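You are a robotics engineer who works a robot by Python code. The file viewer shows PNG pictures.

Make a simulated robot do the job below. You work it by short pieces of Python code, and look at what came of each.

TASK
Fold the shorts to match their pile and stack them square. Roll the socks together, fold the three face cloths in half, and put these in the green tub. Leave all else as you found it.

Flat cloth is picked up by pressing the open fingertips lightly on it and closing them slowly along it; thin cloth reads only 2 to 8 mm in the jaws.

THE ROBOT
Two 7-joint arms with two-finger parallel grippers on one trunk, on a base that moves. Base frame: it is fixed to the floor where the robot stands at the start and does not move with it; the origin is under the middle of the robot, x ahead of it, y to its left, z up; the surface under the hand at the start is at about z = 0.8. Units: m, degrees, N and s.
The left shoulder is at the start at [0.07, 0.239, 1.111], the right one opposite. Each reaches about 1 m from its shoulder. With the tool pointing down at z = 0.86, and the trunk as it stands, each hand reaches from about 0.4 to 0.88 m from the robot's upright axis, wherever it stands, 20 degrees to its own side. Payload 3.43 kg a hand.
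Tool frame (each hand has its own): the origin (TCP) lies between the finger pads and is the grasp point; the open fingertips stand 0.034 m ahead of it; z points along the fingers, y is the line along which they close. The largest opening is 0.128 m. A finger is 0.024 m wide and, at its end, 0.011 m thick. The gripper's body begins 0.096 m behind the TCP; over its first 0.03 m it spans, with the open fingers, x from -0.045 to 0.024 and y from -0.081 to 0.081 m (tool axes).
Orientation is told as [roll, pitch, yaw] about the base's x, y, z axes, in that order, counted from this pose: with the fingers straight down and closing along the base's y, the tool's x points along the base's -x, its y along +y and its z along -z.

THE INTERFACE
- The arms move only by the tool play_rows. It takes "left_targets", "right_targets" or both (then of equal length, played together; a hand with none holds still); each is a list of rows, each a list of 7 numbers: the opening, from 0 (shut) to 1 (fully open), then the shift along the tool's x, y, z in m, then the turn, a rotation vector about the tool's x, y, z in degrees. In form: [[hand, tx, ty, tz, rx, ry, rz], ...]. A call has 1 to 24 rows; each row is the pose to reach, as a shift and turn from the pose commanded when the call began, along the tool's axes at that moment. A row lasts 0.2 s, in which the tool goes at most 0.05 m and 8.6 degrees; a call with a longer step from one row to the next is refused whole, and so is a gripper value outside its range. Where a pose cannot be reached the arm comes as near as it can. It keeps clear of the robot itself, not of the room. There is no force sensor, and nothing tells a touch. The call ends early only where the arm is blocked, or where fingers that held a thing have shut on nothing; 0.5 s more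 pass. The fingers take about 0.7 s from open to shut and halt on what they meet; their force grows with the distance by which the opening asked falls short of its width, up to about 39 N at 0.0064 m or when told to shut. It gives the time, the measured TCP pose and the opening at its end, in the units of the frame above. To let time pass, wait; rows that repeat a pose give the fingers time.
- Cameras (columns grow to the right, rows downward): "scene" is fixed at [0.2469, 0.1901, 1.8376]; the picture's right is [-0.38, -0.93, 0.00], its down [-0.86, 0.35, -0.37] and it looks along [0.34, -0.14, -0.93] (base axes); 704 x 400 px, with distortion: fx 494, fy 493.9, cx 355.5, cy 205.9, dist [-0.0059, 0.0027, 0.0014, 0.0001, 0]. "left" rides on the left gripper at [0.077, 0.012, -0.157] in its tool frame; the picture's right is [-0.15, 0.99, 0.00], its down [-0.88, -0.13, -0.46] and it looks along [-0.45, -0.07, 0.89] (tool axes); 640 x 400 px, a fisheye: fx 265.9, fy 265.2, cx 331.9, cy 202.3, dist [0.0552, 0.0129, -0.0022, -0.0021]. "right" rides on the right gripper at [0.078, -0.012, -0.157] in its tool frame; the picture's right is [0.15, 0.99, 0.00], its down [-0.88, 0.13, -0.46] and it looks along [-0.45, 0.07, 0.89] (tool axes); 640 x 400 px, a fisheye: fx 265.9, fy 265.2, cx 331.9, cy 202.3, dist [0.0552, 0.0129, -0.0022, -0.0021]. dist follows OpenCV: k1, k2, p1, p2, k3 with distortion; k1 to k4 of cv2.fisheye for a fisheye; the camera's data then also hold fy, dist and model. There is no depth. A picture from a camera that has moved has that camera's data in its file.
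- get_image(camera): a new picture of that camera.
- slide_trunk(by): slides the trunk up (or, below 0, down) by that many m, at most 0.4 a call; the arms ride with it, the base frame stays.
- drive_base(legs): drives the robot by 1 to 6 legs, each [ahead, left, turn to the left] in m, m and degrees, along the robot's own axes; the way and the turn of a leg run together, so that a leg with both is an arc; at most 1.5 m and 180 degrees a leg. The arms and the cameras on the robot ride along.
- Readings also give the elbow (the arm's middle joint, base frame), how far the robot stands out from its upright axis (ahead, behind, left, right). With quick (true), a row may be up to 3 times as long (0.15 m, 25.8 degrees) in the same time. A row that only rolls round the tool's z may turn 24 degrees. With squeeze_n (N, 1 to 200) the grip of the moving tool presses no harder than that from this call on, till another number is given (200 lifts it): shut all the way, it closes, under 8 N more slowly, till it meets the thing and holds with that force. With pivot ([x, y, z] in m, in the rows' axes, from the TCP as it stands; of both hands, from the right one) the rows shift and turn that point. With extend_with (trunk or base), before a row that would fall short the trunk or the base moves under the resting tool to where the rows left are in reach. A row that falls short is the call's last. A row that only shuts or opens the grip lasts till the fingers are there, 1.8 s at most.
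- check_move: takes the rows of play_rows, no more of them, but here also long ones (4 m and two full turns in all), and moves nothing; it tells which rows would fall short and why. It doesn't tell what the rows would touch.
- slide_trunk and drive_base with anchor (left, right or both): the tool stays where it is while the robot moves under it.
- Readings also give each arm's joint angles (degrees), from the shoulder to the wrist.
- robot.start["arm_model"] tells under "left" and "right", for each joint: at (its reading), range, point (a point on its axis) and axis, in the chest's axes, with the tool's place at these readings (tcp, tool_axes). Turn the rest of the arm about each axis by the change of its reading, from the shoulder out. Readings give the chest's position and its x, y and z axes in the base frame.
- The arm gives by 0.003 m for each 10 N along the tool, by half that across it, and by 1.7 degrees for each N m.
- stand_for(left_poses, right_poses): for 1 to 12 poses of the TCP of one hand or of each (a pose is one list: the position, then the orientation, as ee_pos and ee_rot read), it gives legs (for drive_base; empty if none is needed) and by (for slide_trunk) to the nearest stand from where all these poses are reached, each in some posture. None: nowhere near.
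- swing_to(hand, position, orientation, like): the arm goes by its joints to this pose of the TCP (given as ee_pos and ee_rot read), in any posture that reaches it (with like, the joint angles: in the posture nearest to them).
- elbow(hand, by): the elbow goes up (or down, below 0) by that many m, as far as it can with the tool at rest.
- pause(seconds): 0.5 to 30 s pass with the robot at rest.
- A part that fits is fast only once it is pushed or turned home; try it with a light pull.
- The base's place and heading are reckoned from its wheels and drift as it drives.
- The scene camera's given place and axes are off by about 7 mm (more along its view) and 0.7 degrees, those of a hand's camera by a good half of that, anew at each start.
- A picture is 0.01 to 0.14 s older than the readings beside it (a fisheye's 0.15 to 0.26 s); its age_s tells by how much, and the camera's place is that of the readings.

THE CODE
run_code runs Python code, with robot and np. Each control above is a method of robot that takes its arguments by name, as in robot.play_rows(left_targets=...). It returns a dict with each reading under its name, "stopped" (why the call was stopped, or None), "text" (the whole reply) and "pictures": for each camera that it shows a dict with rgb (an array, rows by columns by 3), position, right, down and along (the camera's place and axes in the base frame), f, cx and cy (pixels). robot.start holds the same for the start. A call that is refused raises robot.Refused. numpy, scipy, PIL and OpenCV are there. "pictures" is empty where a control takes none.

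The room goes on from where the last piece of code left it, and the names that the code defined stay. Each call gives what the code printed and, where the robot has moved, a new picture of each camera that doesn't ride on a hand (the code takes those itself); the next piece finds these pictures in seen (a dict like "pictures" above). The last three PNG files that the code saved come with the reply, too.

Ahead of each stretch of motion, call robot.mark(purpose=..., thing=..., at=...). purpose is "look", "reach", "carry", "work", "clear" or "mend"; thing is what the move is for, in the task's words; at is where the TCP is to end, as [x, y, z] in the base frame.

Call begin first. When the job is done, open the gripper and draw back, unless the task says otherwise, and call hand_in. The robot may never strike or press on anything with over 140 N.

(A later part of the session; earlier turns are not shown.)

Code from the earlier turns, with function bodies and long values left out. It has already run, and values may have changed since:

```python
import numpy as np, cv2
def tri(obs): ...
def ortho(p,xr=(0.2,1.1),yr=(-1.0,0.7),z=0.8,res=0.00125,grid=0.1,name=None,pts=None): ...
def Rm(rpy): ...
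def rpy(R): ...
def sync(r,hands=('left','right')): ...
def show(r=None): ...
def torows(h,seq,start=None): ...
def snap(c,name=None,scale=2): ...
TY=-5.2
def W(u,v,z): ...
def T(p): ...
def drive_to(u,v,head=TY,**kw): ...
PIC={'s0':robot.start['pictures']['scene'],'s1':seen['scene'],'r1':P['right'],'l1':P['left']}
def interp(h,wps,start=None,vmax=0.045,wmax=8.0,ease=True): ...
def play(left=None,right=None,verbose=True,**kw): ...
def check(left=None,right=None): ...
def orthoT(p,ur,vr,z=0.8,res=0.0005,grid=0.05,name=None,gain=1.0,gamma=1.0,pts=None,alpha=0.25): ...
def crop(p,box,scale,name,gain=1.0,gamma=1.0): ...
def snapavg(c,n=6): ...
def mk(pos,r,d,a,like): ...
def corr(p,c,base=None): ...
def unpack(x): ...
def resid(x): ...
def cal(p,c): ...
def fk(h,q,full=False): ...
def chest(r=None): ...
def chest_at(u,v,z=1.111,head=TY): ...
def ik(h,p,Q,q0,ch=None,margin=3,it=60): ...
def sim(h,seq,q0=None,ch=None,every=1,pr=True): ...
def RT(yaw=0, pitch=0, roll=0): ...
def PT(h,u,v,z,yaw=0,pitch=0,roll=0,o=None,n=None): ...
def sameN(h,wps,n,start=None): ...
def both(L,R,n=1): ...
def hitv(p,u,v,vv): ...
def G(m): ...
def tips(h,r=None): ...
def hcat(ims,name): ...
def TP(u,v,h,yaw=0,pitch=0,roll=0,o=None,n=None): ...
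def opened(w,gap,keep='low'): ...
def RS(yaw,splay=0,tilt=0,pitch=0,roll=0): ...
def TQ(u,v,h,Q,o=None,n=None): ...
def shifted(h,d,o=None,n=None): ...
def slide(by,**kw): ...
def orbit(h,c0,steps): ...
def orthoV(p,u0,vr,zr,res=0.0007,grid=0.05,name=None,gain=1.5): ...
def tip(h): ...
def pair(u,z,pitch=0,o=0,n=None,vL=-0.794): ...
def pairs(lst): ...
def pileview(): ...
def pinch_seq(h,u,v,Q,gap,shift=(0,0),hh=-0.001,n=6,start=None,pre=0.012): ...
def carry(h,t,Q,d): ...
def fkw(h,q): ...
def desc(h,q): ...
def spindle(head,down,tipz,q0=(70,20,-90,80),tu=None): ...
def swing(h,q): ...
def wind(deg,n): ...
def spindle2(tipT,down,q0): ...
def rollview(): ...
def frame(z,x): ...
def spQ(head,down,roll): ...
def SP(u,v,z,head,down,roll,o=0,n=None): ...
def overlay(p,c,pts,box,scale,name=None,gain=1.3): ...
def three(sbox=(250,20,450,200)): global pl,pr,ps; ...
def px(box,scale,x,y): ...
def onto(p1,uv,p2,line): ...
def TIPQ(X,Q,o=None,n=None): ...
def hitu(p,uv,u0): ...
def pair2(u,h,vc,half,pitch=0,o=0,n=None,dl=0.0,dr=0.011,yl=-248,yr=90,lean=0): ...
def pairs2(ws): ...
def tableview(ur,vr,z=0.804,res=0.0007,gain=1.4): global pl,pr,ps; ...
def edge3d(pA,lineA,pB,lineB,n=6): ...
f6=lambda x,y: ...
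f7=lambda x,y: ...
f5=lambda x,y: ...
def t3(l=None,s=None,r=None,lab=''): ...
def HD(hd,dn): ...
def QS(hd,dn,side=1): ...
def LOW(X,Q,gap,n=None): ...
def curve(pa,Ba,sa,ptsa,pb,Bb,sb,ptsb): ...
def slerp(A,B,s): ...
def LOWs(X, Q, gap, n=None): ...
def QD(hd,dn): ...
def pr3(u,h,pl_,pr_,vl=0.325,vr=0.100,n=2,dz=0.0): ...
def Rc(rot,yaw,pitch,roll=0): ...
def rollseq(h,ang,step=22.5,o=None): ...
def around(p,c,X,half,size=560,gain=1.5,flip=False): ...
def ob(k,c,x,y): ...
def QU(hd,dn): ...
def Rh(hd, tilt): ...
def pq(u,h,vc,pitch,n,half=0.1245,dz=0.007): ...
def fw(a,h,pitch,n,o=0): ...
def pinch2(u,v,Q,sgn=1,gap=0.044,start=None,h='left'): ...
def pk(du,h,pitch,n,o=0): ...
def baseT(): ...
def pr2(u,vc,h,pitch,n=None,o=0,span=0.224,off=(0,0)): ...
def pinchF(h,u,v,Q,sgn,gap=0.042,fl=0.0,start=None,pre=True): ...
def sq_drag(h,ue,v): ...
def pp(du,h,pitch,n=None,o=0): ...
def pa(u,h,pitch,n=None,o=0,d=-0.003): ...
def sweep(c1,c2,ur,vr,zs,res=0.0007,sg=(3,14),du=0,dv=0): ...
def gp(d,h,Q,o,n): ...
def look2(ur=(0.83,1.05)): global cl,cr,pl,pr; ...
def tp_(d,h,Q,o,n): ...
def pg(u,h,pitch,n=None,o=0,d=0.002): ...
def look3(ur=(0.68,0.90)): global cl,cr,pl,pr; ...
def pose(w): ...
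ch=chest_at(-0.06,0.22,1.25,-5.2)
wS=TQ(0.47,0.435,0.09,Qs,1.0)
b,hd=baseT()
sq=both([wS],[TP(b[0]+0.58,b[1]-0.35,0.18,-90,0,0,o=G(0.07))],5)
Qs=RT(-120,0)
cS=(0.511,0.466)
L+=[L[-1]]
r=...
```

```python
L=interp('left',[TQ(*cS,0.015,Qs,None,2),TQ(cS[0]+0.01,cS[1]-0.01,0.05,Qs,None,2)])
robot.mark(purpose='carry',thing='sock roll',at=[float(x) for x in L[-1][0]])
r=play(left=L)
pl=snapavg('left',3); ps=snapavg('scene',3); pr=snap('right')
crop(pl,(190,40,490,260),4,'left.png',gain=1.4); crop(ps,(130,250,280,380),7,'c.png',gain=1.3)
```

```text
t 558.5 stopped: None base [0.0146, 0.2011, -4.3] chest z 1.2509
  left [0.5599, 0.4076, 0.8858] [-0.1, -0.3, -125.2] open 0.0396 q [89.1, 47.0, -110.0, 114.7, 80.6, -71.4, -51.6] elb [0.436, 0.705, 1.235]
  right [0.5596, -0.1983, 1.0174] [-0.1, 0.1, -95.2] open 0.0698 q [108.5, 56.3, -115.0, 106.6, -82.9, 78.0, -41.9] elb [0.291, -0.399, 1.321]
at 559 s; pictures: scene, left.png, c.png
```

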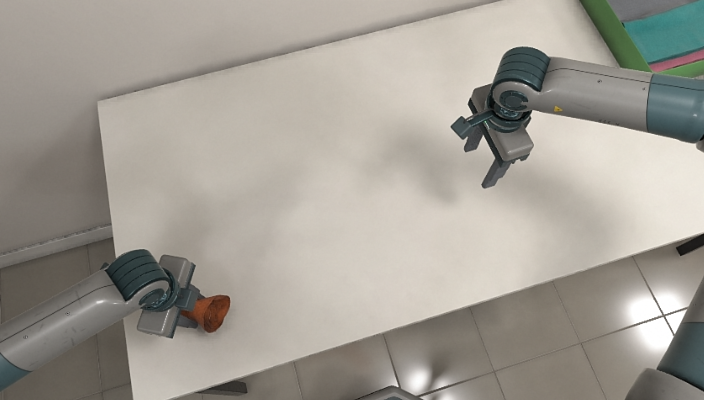

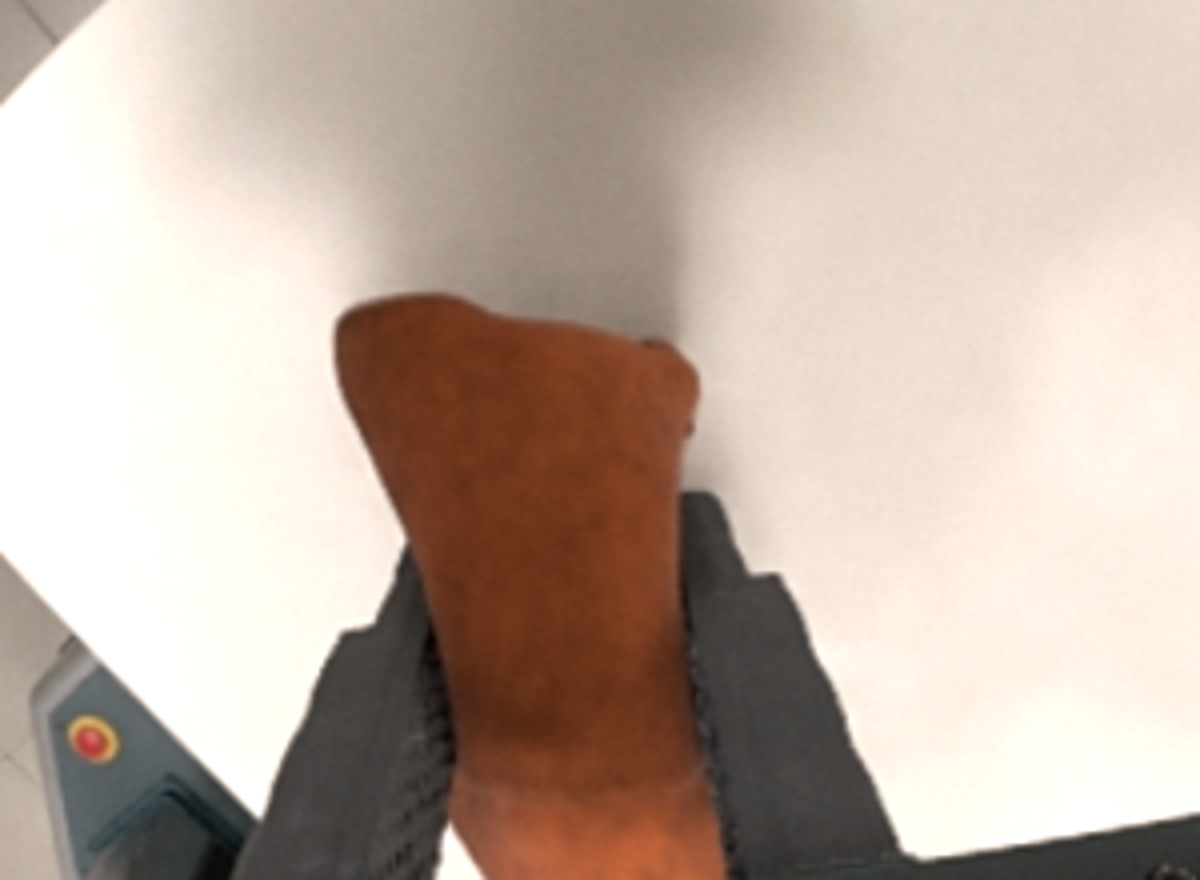

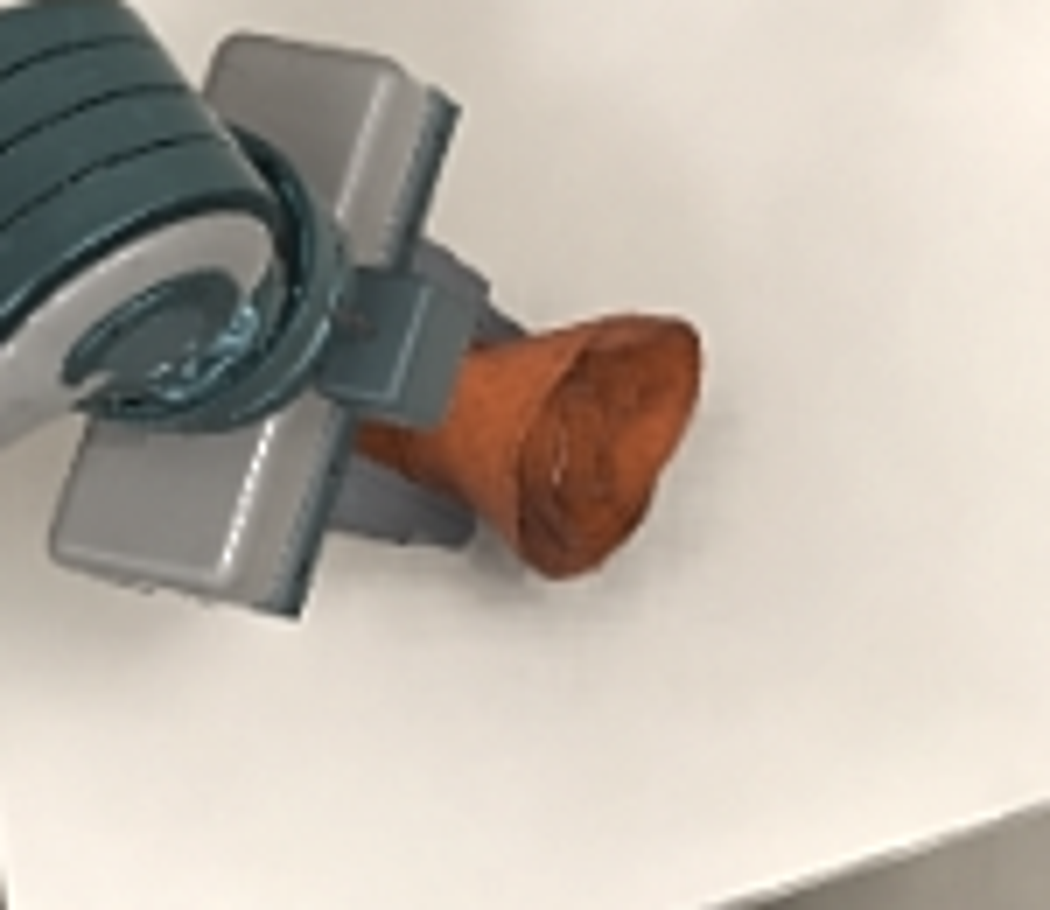

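```python
b,hd=baseT(); rel=hd-TY
def relp(x,y): a=np.radians(rel); return b[0]+x*np.cos(a)-y*np.sin(a), b[1]+x*np.sin(a)+y*np.cos(a)
L=interp('left',[TQ(0.55,0.42,0.11,RT(-114,0),None,2),TQ(*relp(0.65,0.0),0.17,RT(-78+rel,0),None,7)])
r=check(left=L)
if 'every row' in r['text']:
    robot.mark(purpose='carry',thing='sock roll',at=[float(x) for x in TP(0.82,-1.04,0.17,-90)[0]])
    r=play(left=L)
    pl=snapavg('left',3); ps=snapavg('scene',3); pr=snap('right')
    crop(pl,(190,40,490,260),3,'left.png',gain=1.4); crop(ps,(240,100,400,240),7,'c.png',gain=1.3)
```

```text
every row is in reach
t 561.2 stopped: None base [0.0146, 0.201, -4.3] chest z 1.2489
  left [0.663, 0.1526, 1.0058] [-0.1, 0.2, -82.3] open 0.0396 q [95.9, 12.1, -100.1, 81.6, 96.9, -82.1, -9.5] elb [0.528, 0.464, 1.287]
  right [0.5596, -0.1986, 1.0173] [-0.1, 0.1, -95.2] open 0.0698 q [108.8, 56.4, -114.9, 106.8, -82.8, 78.3, -41.7] elb [0.291, -0.399, 1.32]
at 562 s; pictures: scene, left.png, c.png
```

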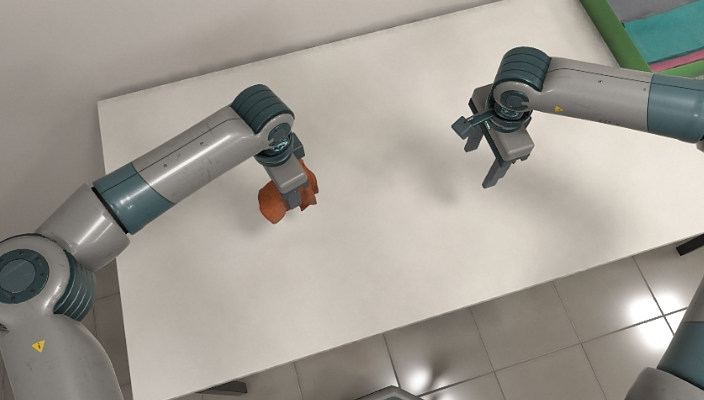

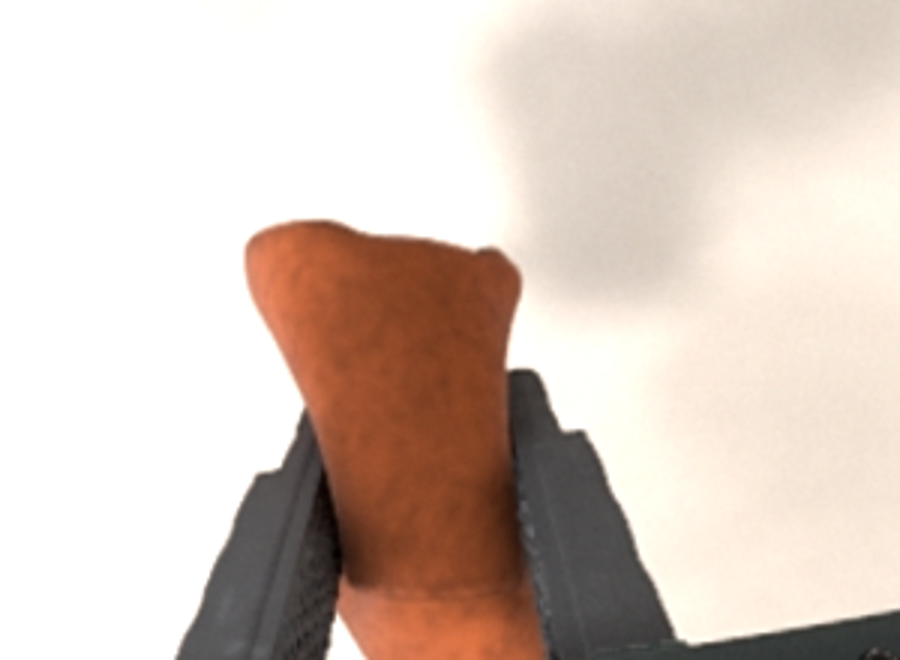

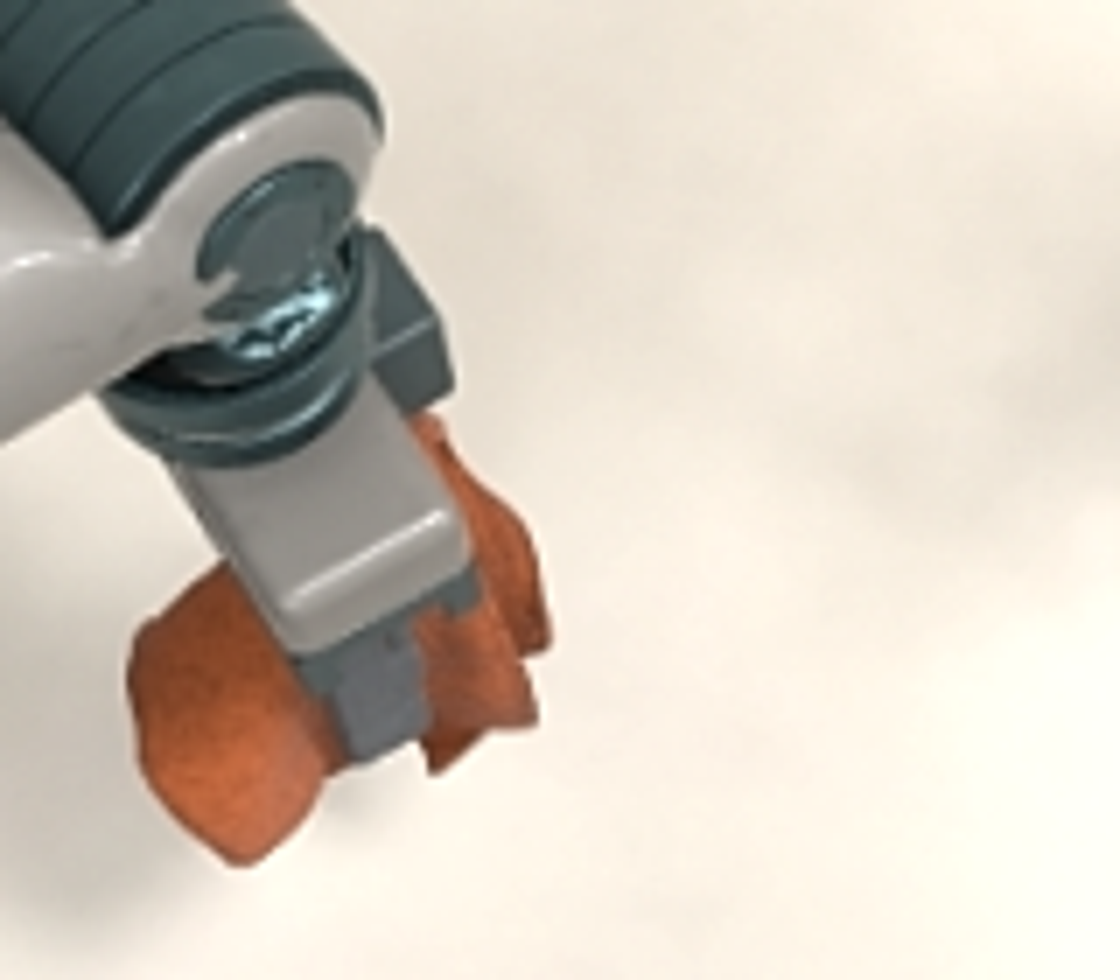

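```python
r=drive_to(0.16,-0.84,-17.0); show(); print(baseT())
pl=snapavg('left',3); pr=snapavg('right',3); cl,cr=cal(pl,'left'),cal(pr,'right')
hcat([crop(pl,(0,0,640,400),1.3,None,gain=1.2),crop(pr,(0,0,640,400),1.3,None,gain=1.2)],'b.png')
hcat([orthoT(c,(0.64,1.08),(-1.24,-0.80),z=0.808,res=0.0007,gain=1.5) for c in(cl,cr)],'a.png')
for h in('left','right'): print(h,T(tip(h)))
```

```text
t 570.5 stopped: None base [0.076, -0.8549, -17.2] chest z 1.2489
  left [0.7001, -1.0497, 1.0061] [0.0, 0.1, -95.3] open 0.0396 q [95.9, 12.2, -100.1, 81.6, 96.9, -82.1, -9.5] elb [0.638, -0.717, 1.287]
  right [0.5205, -1.369, 1.0178] [-0.1, 0.1, -108.1] open 0.0698 q [108.7, 56.4, -114.9, 106.7, -82.8, 78.3, -41.8] elb [0.214, -1.504, 1.32]
(array([ 0.15316901, -0.8444935 ]), -17.2)
left [ 0.79235579 -0.98186864  0.97210005]
right [ 0.64238924 -1.31612039  0.9838001 ]
at 571 s; pictures: scene, b.png, a.png
```

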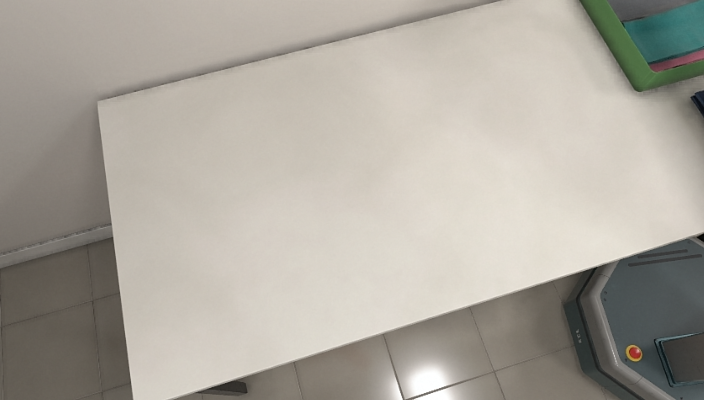

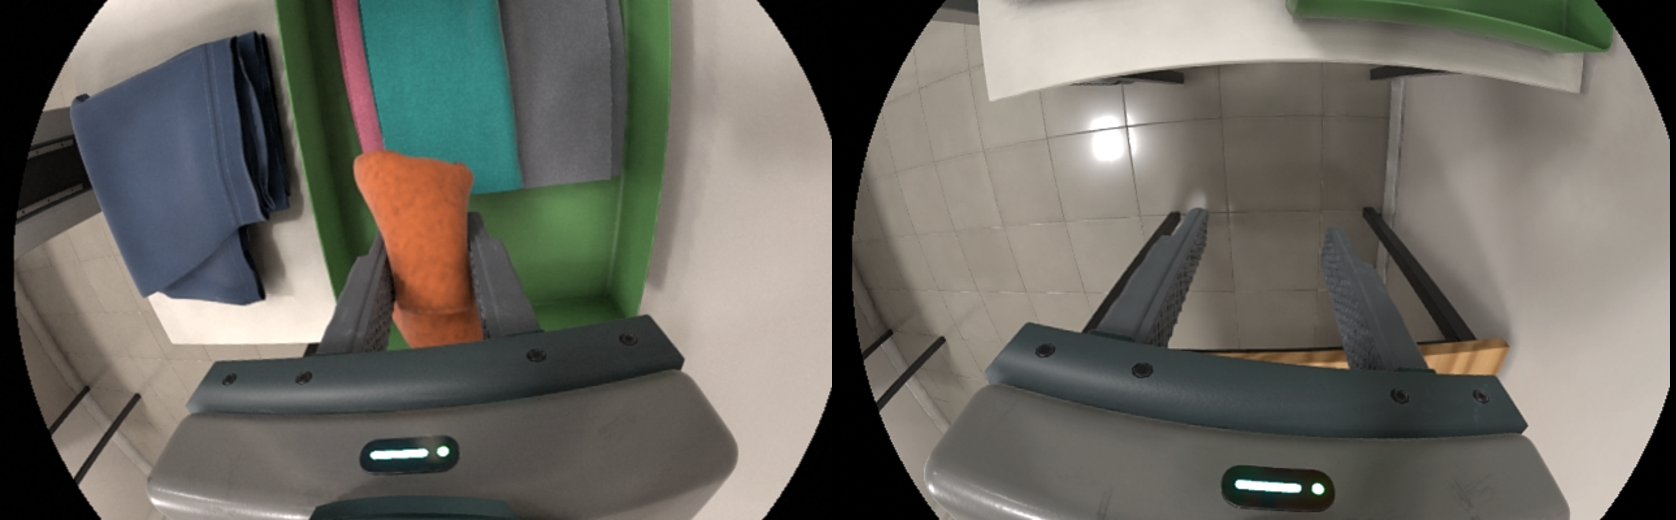

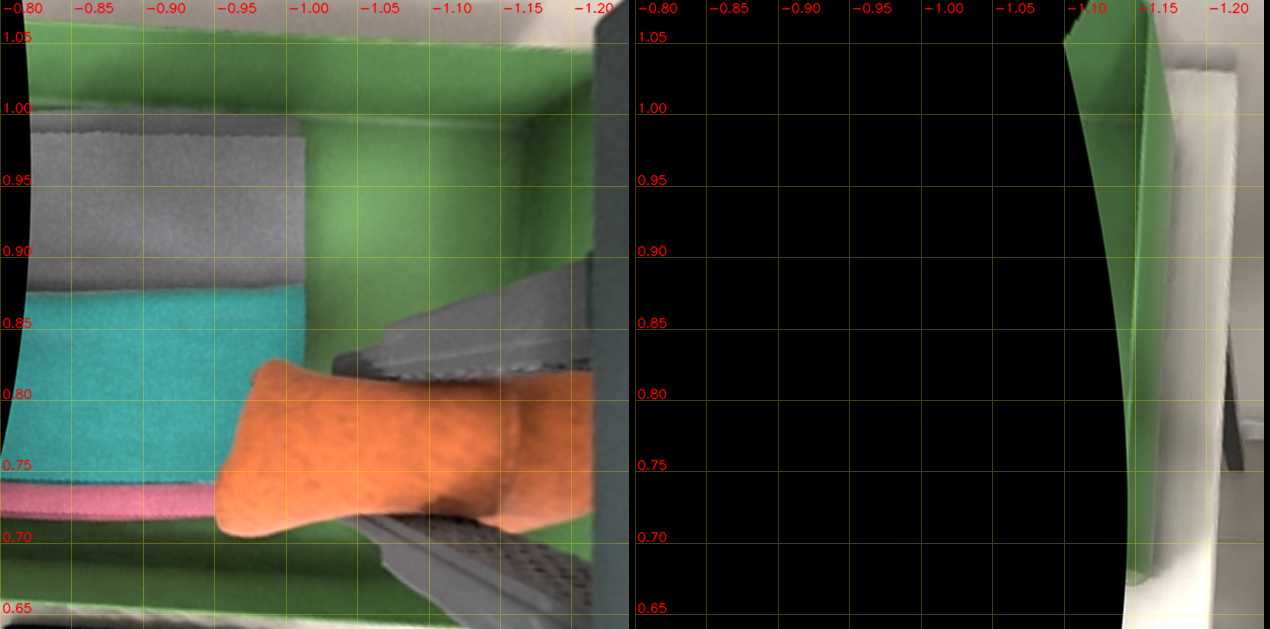

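```python
Qd=RT(-91,0); vs=-1.083
L=interp('left',[TQ(0.84,-1.07,0.125,RT(-91,6),None,3),TQ(0.855,vs,0.08,RT(-91,6),None,2),TQ(0.835,vs,0.045,RT(-91,4),None,2),TQ(0.805,vs,0.018,RT(-91,1),None,2),TQ(0.798,vs,0.008,Qd,None,2)])
r=check(left=L); sim('left',L,every=3)
if 'every row' in r['text']:
    robot.mark(purpose='carry',thing='sock roll',at=[float(x) for x in L[-1][0]])
    r=play(left=L)
    pl=snapavg('left',3); pr=snap('right')
    crop(pl,(160,20,520,270),3.5,'left.png',gain=1.5); crop(pr,(200,0,640,150),3,'right.png',gain=1.4)
```

```text
every row is in reach
left 0 [ 0.807 -1.011  0.991] [  94.    8. -100.   75.   94.  -82.  -12.] err 0.0 0.0 elb [ 0.7  -0.69  1.27]
left 3 [ 0.844 -1.076  0.938] [ 86.  -3. -96.  55.  85. -81. -20.] err 0.0 0.0 elb [ 0.68 -0.77  1.22]
left 6 [ 0.833 -1.083  0.881] [ 80.  -5. -94.  51.  80. -80. -21.] err 0.0 0.0 elb [ 0.67 -0.78  1.17]
left 9 [ 0.801 -1.083  0.849] [ 76.  -5. -93.  53.  80. -80. -20.] err 0.0 0.0 elb [ 0.66 -0.78  1.15]
left 10 [ 0.798 -1.083  0.844] [ 76.  -5. -93.  53.  80. -80. -20.] err 0.0 0.0 elb [ 0.66 -0.78  1.14]
t 573.5 stopped: None base [0.076, -0.855, -17.2] chest z 1.2487
  left [0.6971, -1.1519, 0.8451] [0.1, 0.1, -96.2] open 0.0396 q [80.9, -5.2, -103.6, 54.4, 89.7, -74.3, -18.2] elb [0.593, -0.838, 1.175]
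  right [0.5202, -1.3702, 1.0172] [-0.1, 0.1, -108.2] open 0.0698 q [108.7, 56.3, -114.9, 106.7, -82.8, 78.3, -41.7] elb [0.214, -1.505, 1.32]
at 573 s; pictures: scene, left.png, right.png
```

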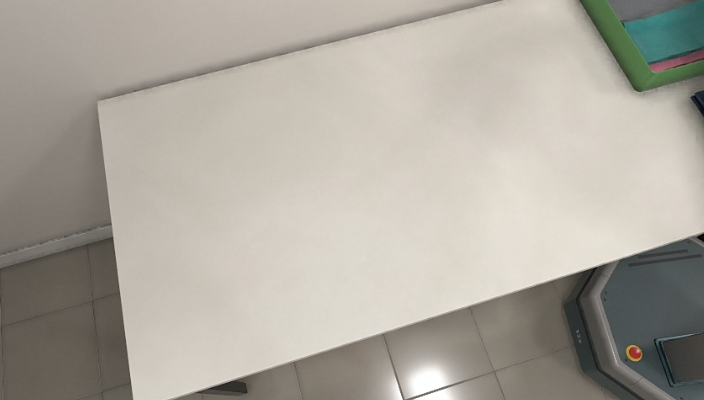

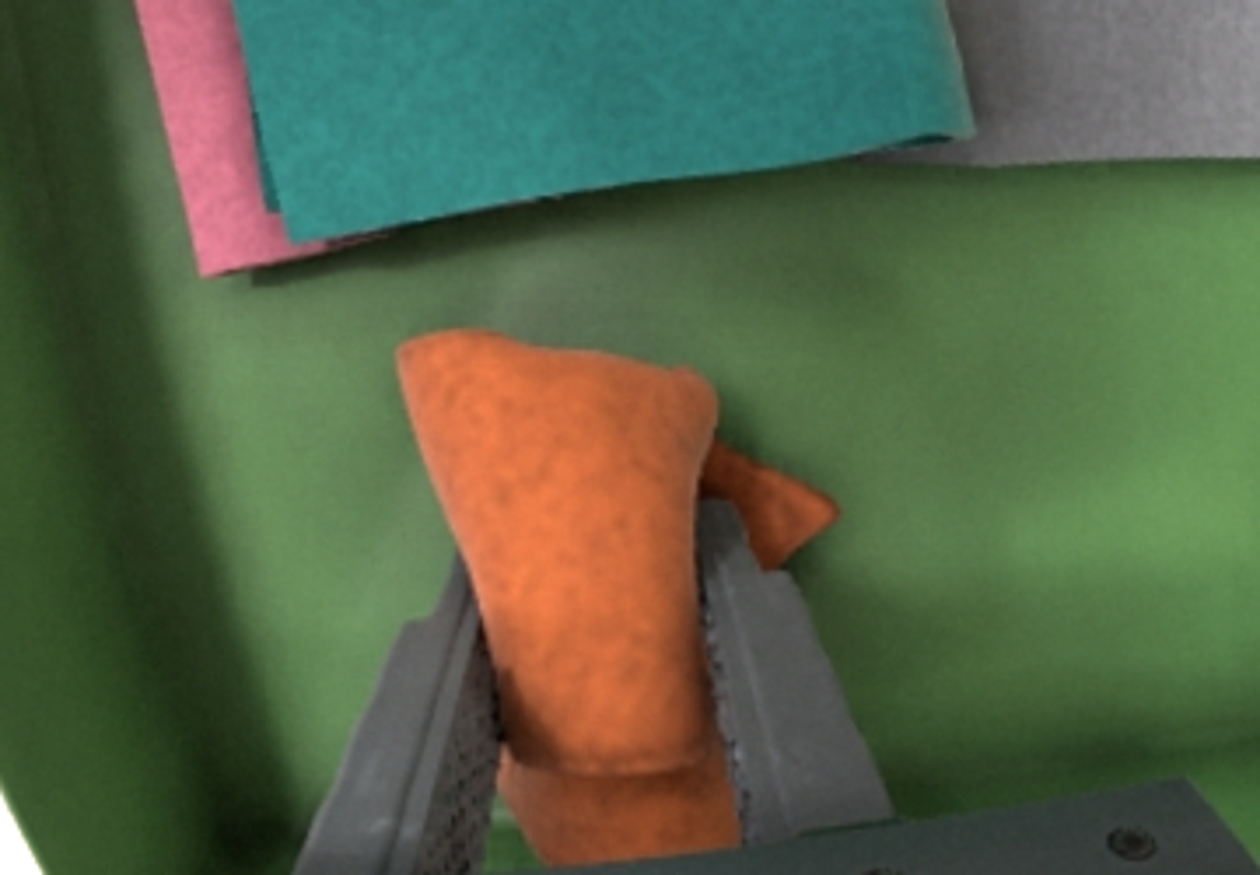

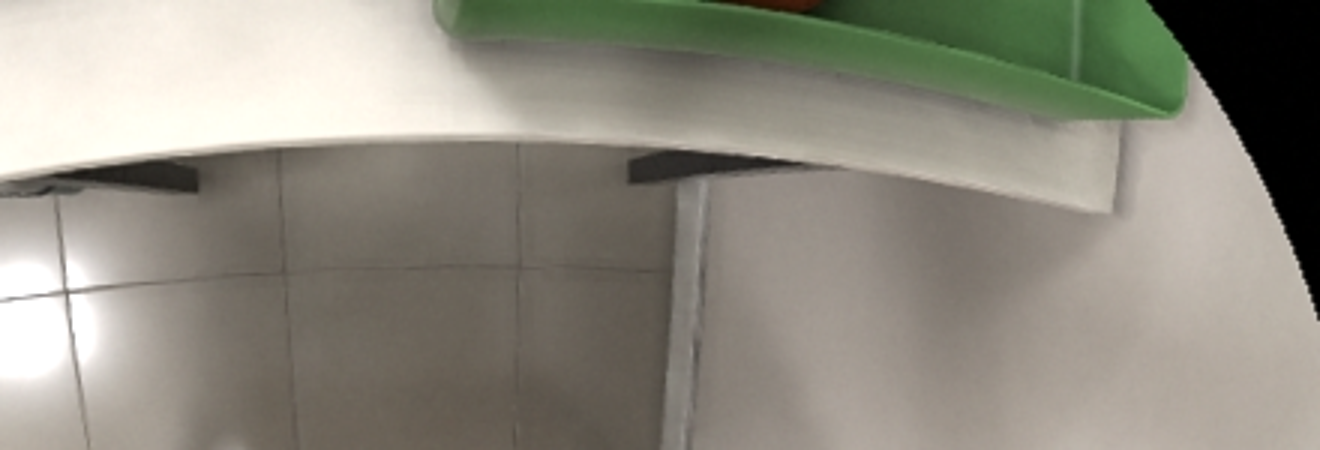

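```python
L=interp('left',[TQ(0.802,vs,0.017,Qd,G(0.045),1),TQ(0.818,vs,0.019,Qd,G(0.095),5),TQ(0.818,vs,0.024,Qd,G(0.122),2),TQ(0.818,vs,0.085,Qd,G(0.122),3)])
r=check(left=L)
if 'every row' in r['text']:
    robot.mark(purpose='clear',thing='sock roll',at=[float(x) for x in L[-1][0]])
    r=play(left=L,squeeze_n=200)
    pl=snapavg('left',4); cl=cal(pl,'left')
    crop(pl,(160,20,520,270),3.5,'left.png',gain=1.5)
    orthoT(cl,(0.68,0.95),(-1.20,-0.96),z=0.83,res=0.0003,gain=1.4,name='a.png')
```

```text
every row is in reach
t 576.2 stopped: None base [0.076, -0.8549, -17.2] chest z 1.2486
  left [0.7169, -1.1533, 0.9213] [-0.2, 0.2, -96.3] open 0.1217 q [86.8, -4.7, -100.7, 53.9, 93.5, -79.7, -20.5] elb [0.6, -0.837, 1.219]
  right [0.5204, -1.3702, 1.0171] [-0.1, 0.1, -108.2] open 0.0698 q [108.8, 56.4, -114.9, 106.7, -82.7, 78.3, -41.7] elb [0.214, -1.505, 1.32]
at 576 s; pictures: scene, left.png, a.png
```

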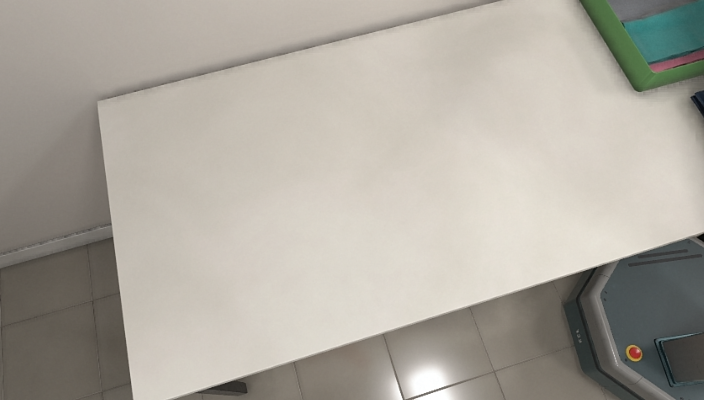

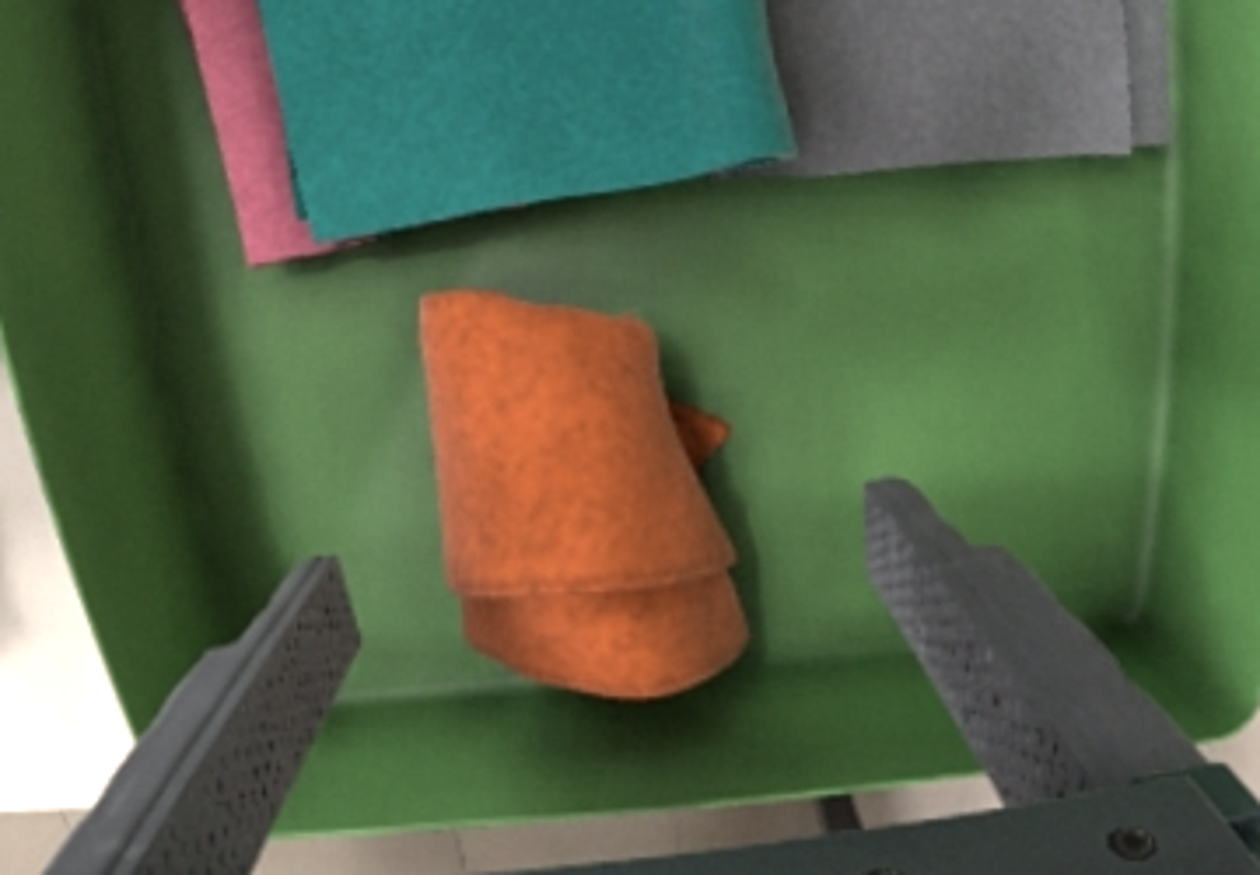

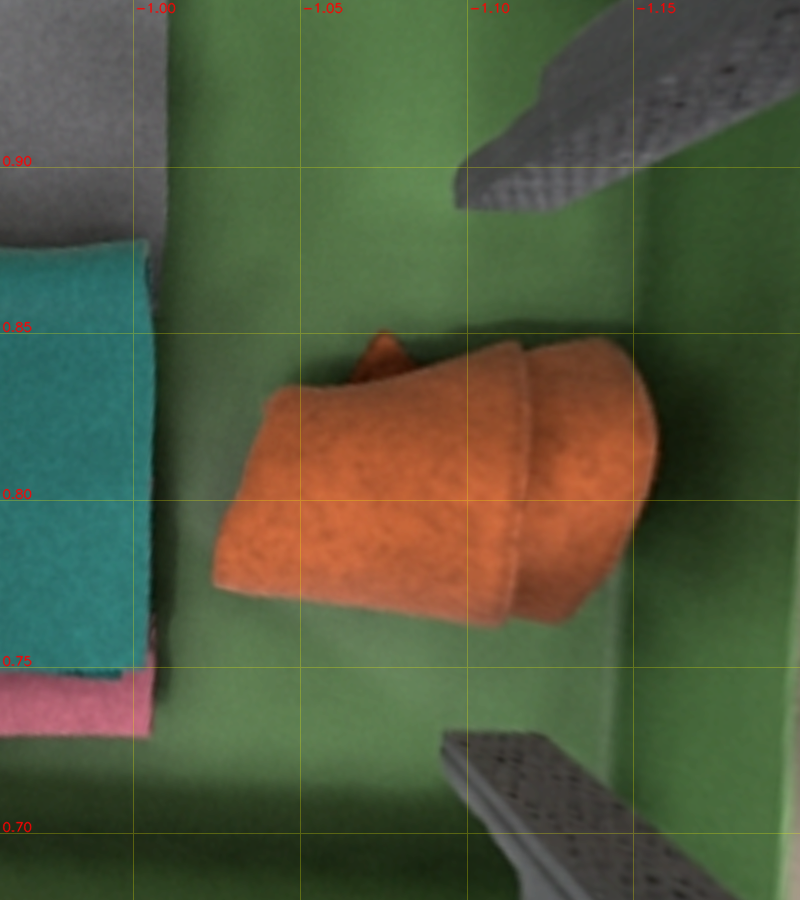

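```python
L=[TQ(0.80,-1.06,0.15,Qd,1.0,2),TP(0.66,-0.93,0.27,-91,0,0,o=1.0,n=5)]
Rr=[TP(0.63,-1.31,0.20,-103,0,0,o=G(0.09),n=2),TP(0.58,-1.29,0.27,-103,0,0,o=1.0,n=5)]
sq=pairs2(list(zip(L,Rr))); r=check(**sq)
if 'every row' in r['text']:
    robot.mark(purpose='clear',thing='sock roll',at=[float(x) for x in L[-1][0]])
    r=play(**sq)
    pl=snapavg('left',8); cl=cal(pl,'left'); pr=snapavg('right',3); ps=snapavg('scene',4)
    crop(pl,(60,0,600,300),2.8,'left.png',gain=1.3)
    orthoT(cl,(0.30,1.06),(-1.22,-0.68),z=0.828,res=0.0008,gain=1.4,name='a.png')
    hcat([PIC['s0']['rgb'] if 'rgb' in PIC['s0'] else robot.start['pictures']['scene']['rgb'],ps['rgb']],'c.png')
```

```text
every row is in reach
t 578.4 stopped: None base [0.076, -0.8549, -17.2] chest z 1.2488
  left [0.5731, -0.987, 1.1061] [0.3, 0.0, -96.3] open 0.1278 q [105.6, 20.4, -94.0, 110.5, 103.6, -86.4, 10.1] elb [0.632, -0.652, 1.358]
  right [0.4611, -1.3388, 1.1055] [-0.2, 0.1, -108.1] open 0.1278 q [118.4, 61.1, -110.9, 117.8, -76.2, 87.7, -35.2] elb [0.168, -1.5121, 1.35]
at 578 s; pictures: scene, left.png, a.png, c.png
```

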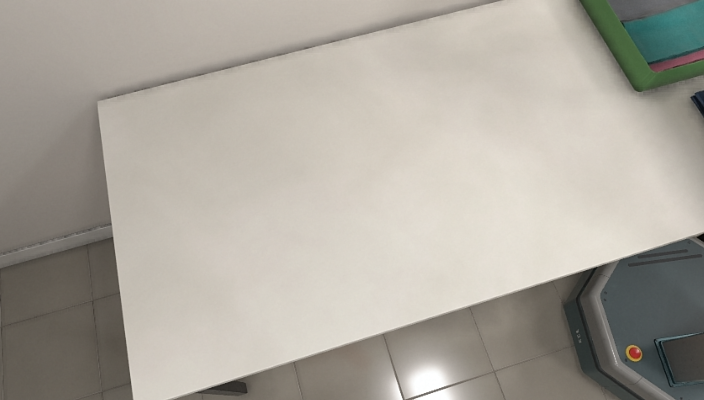

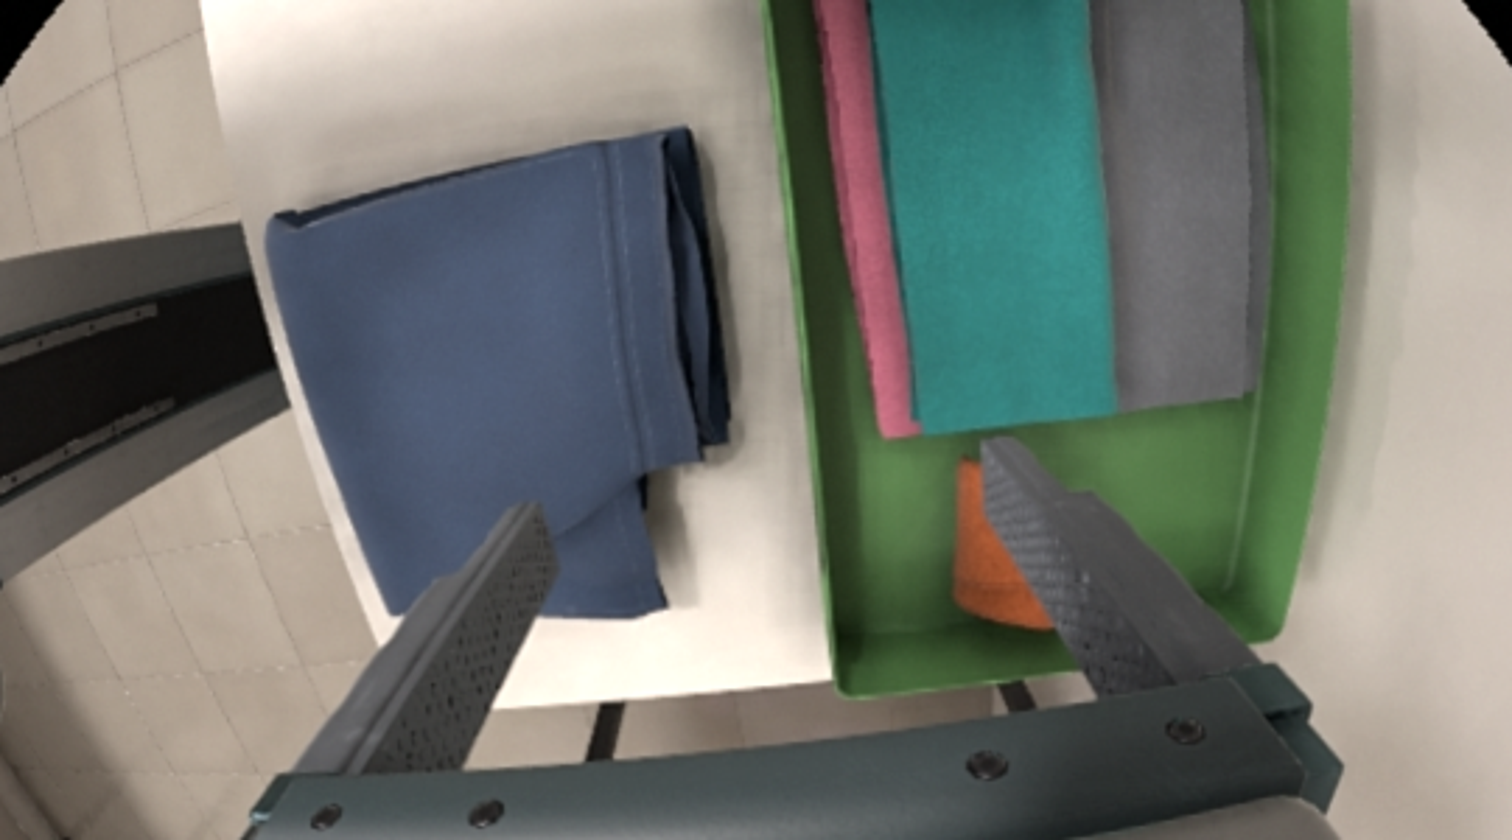

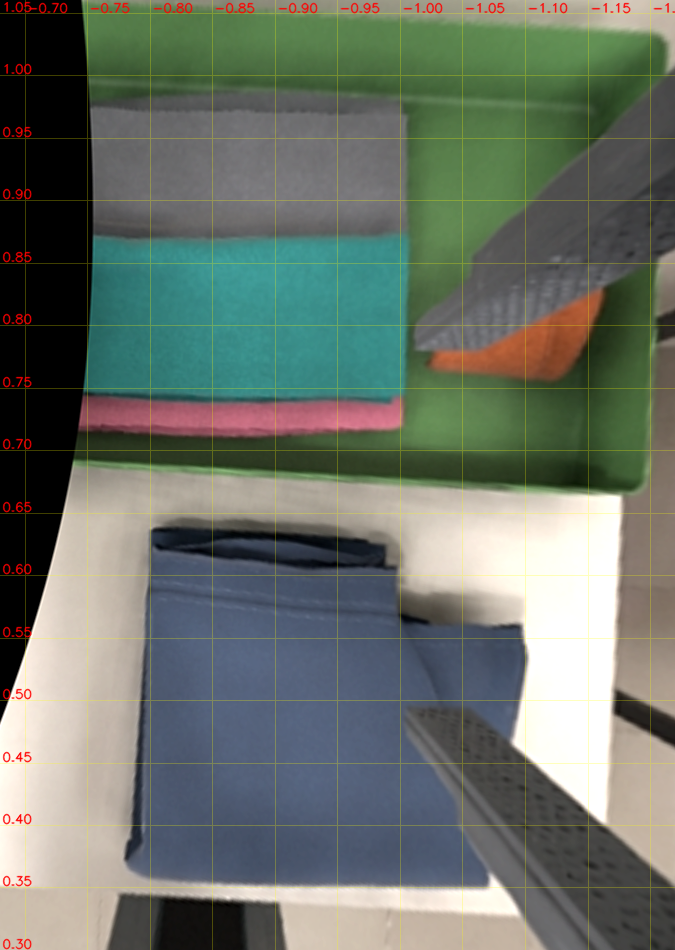

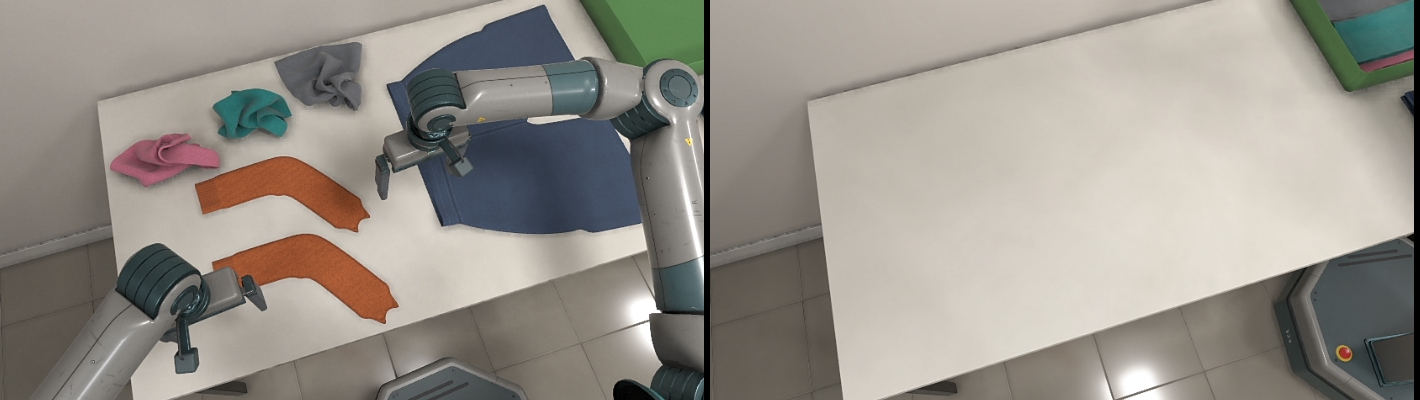

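Request:
hand_in()

```text
Handed in.
```

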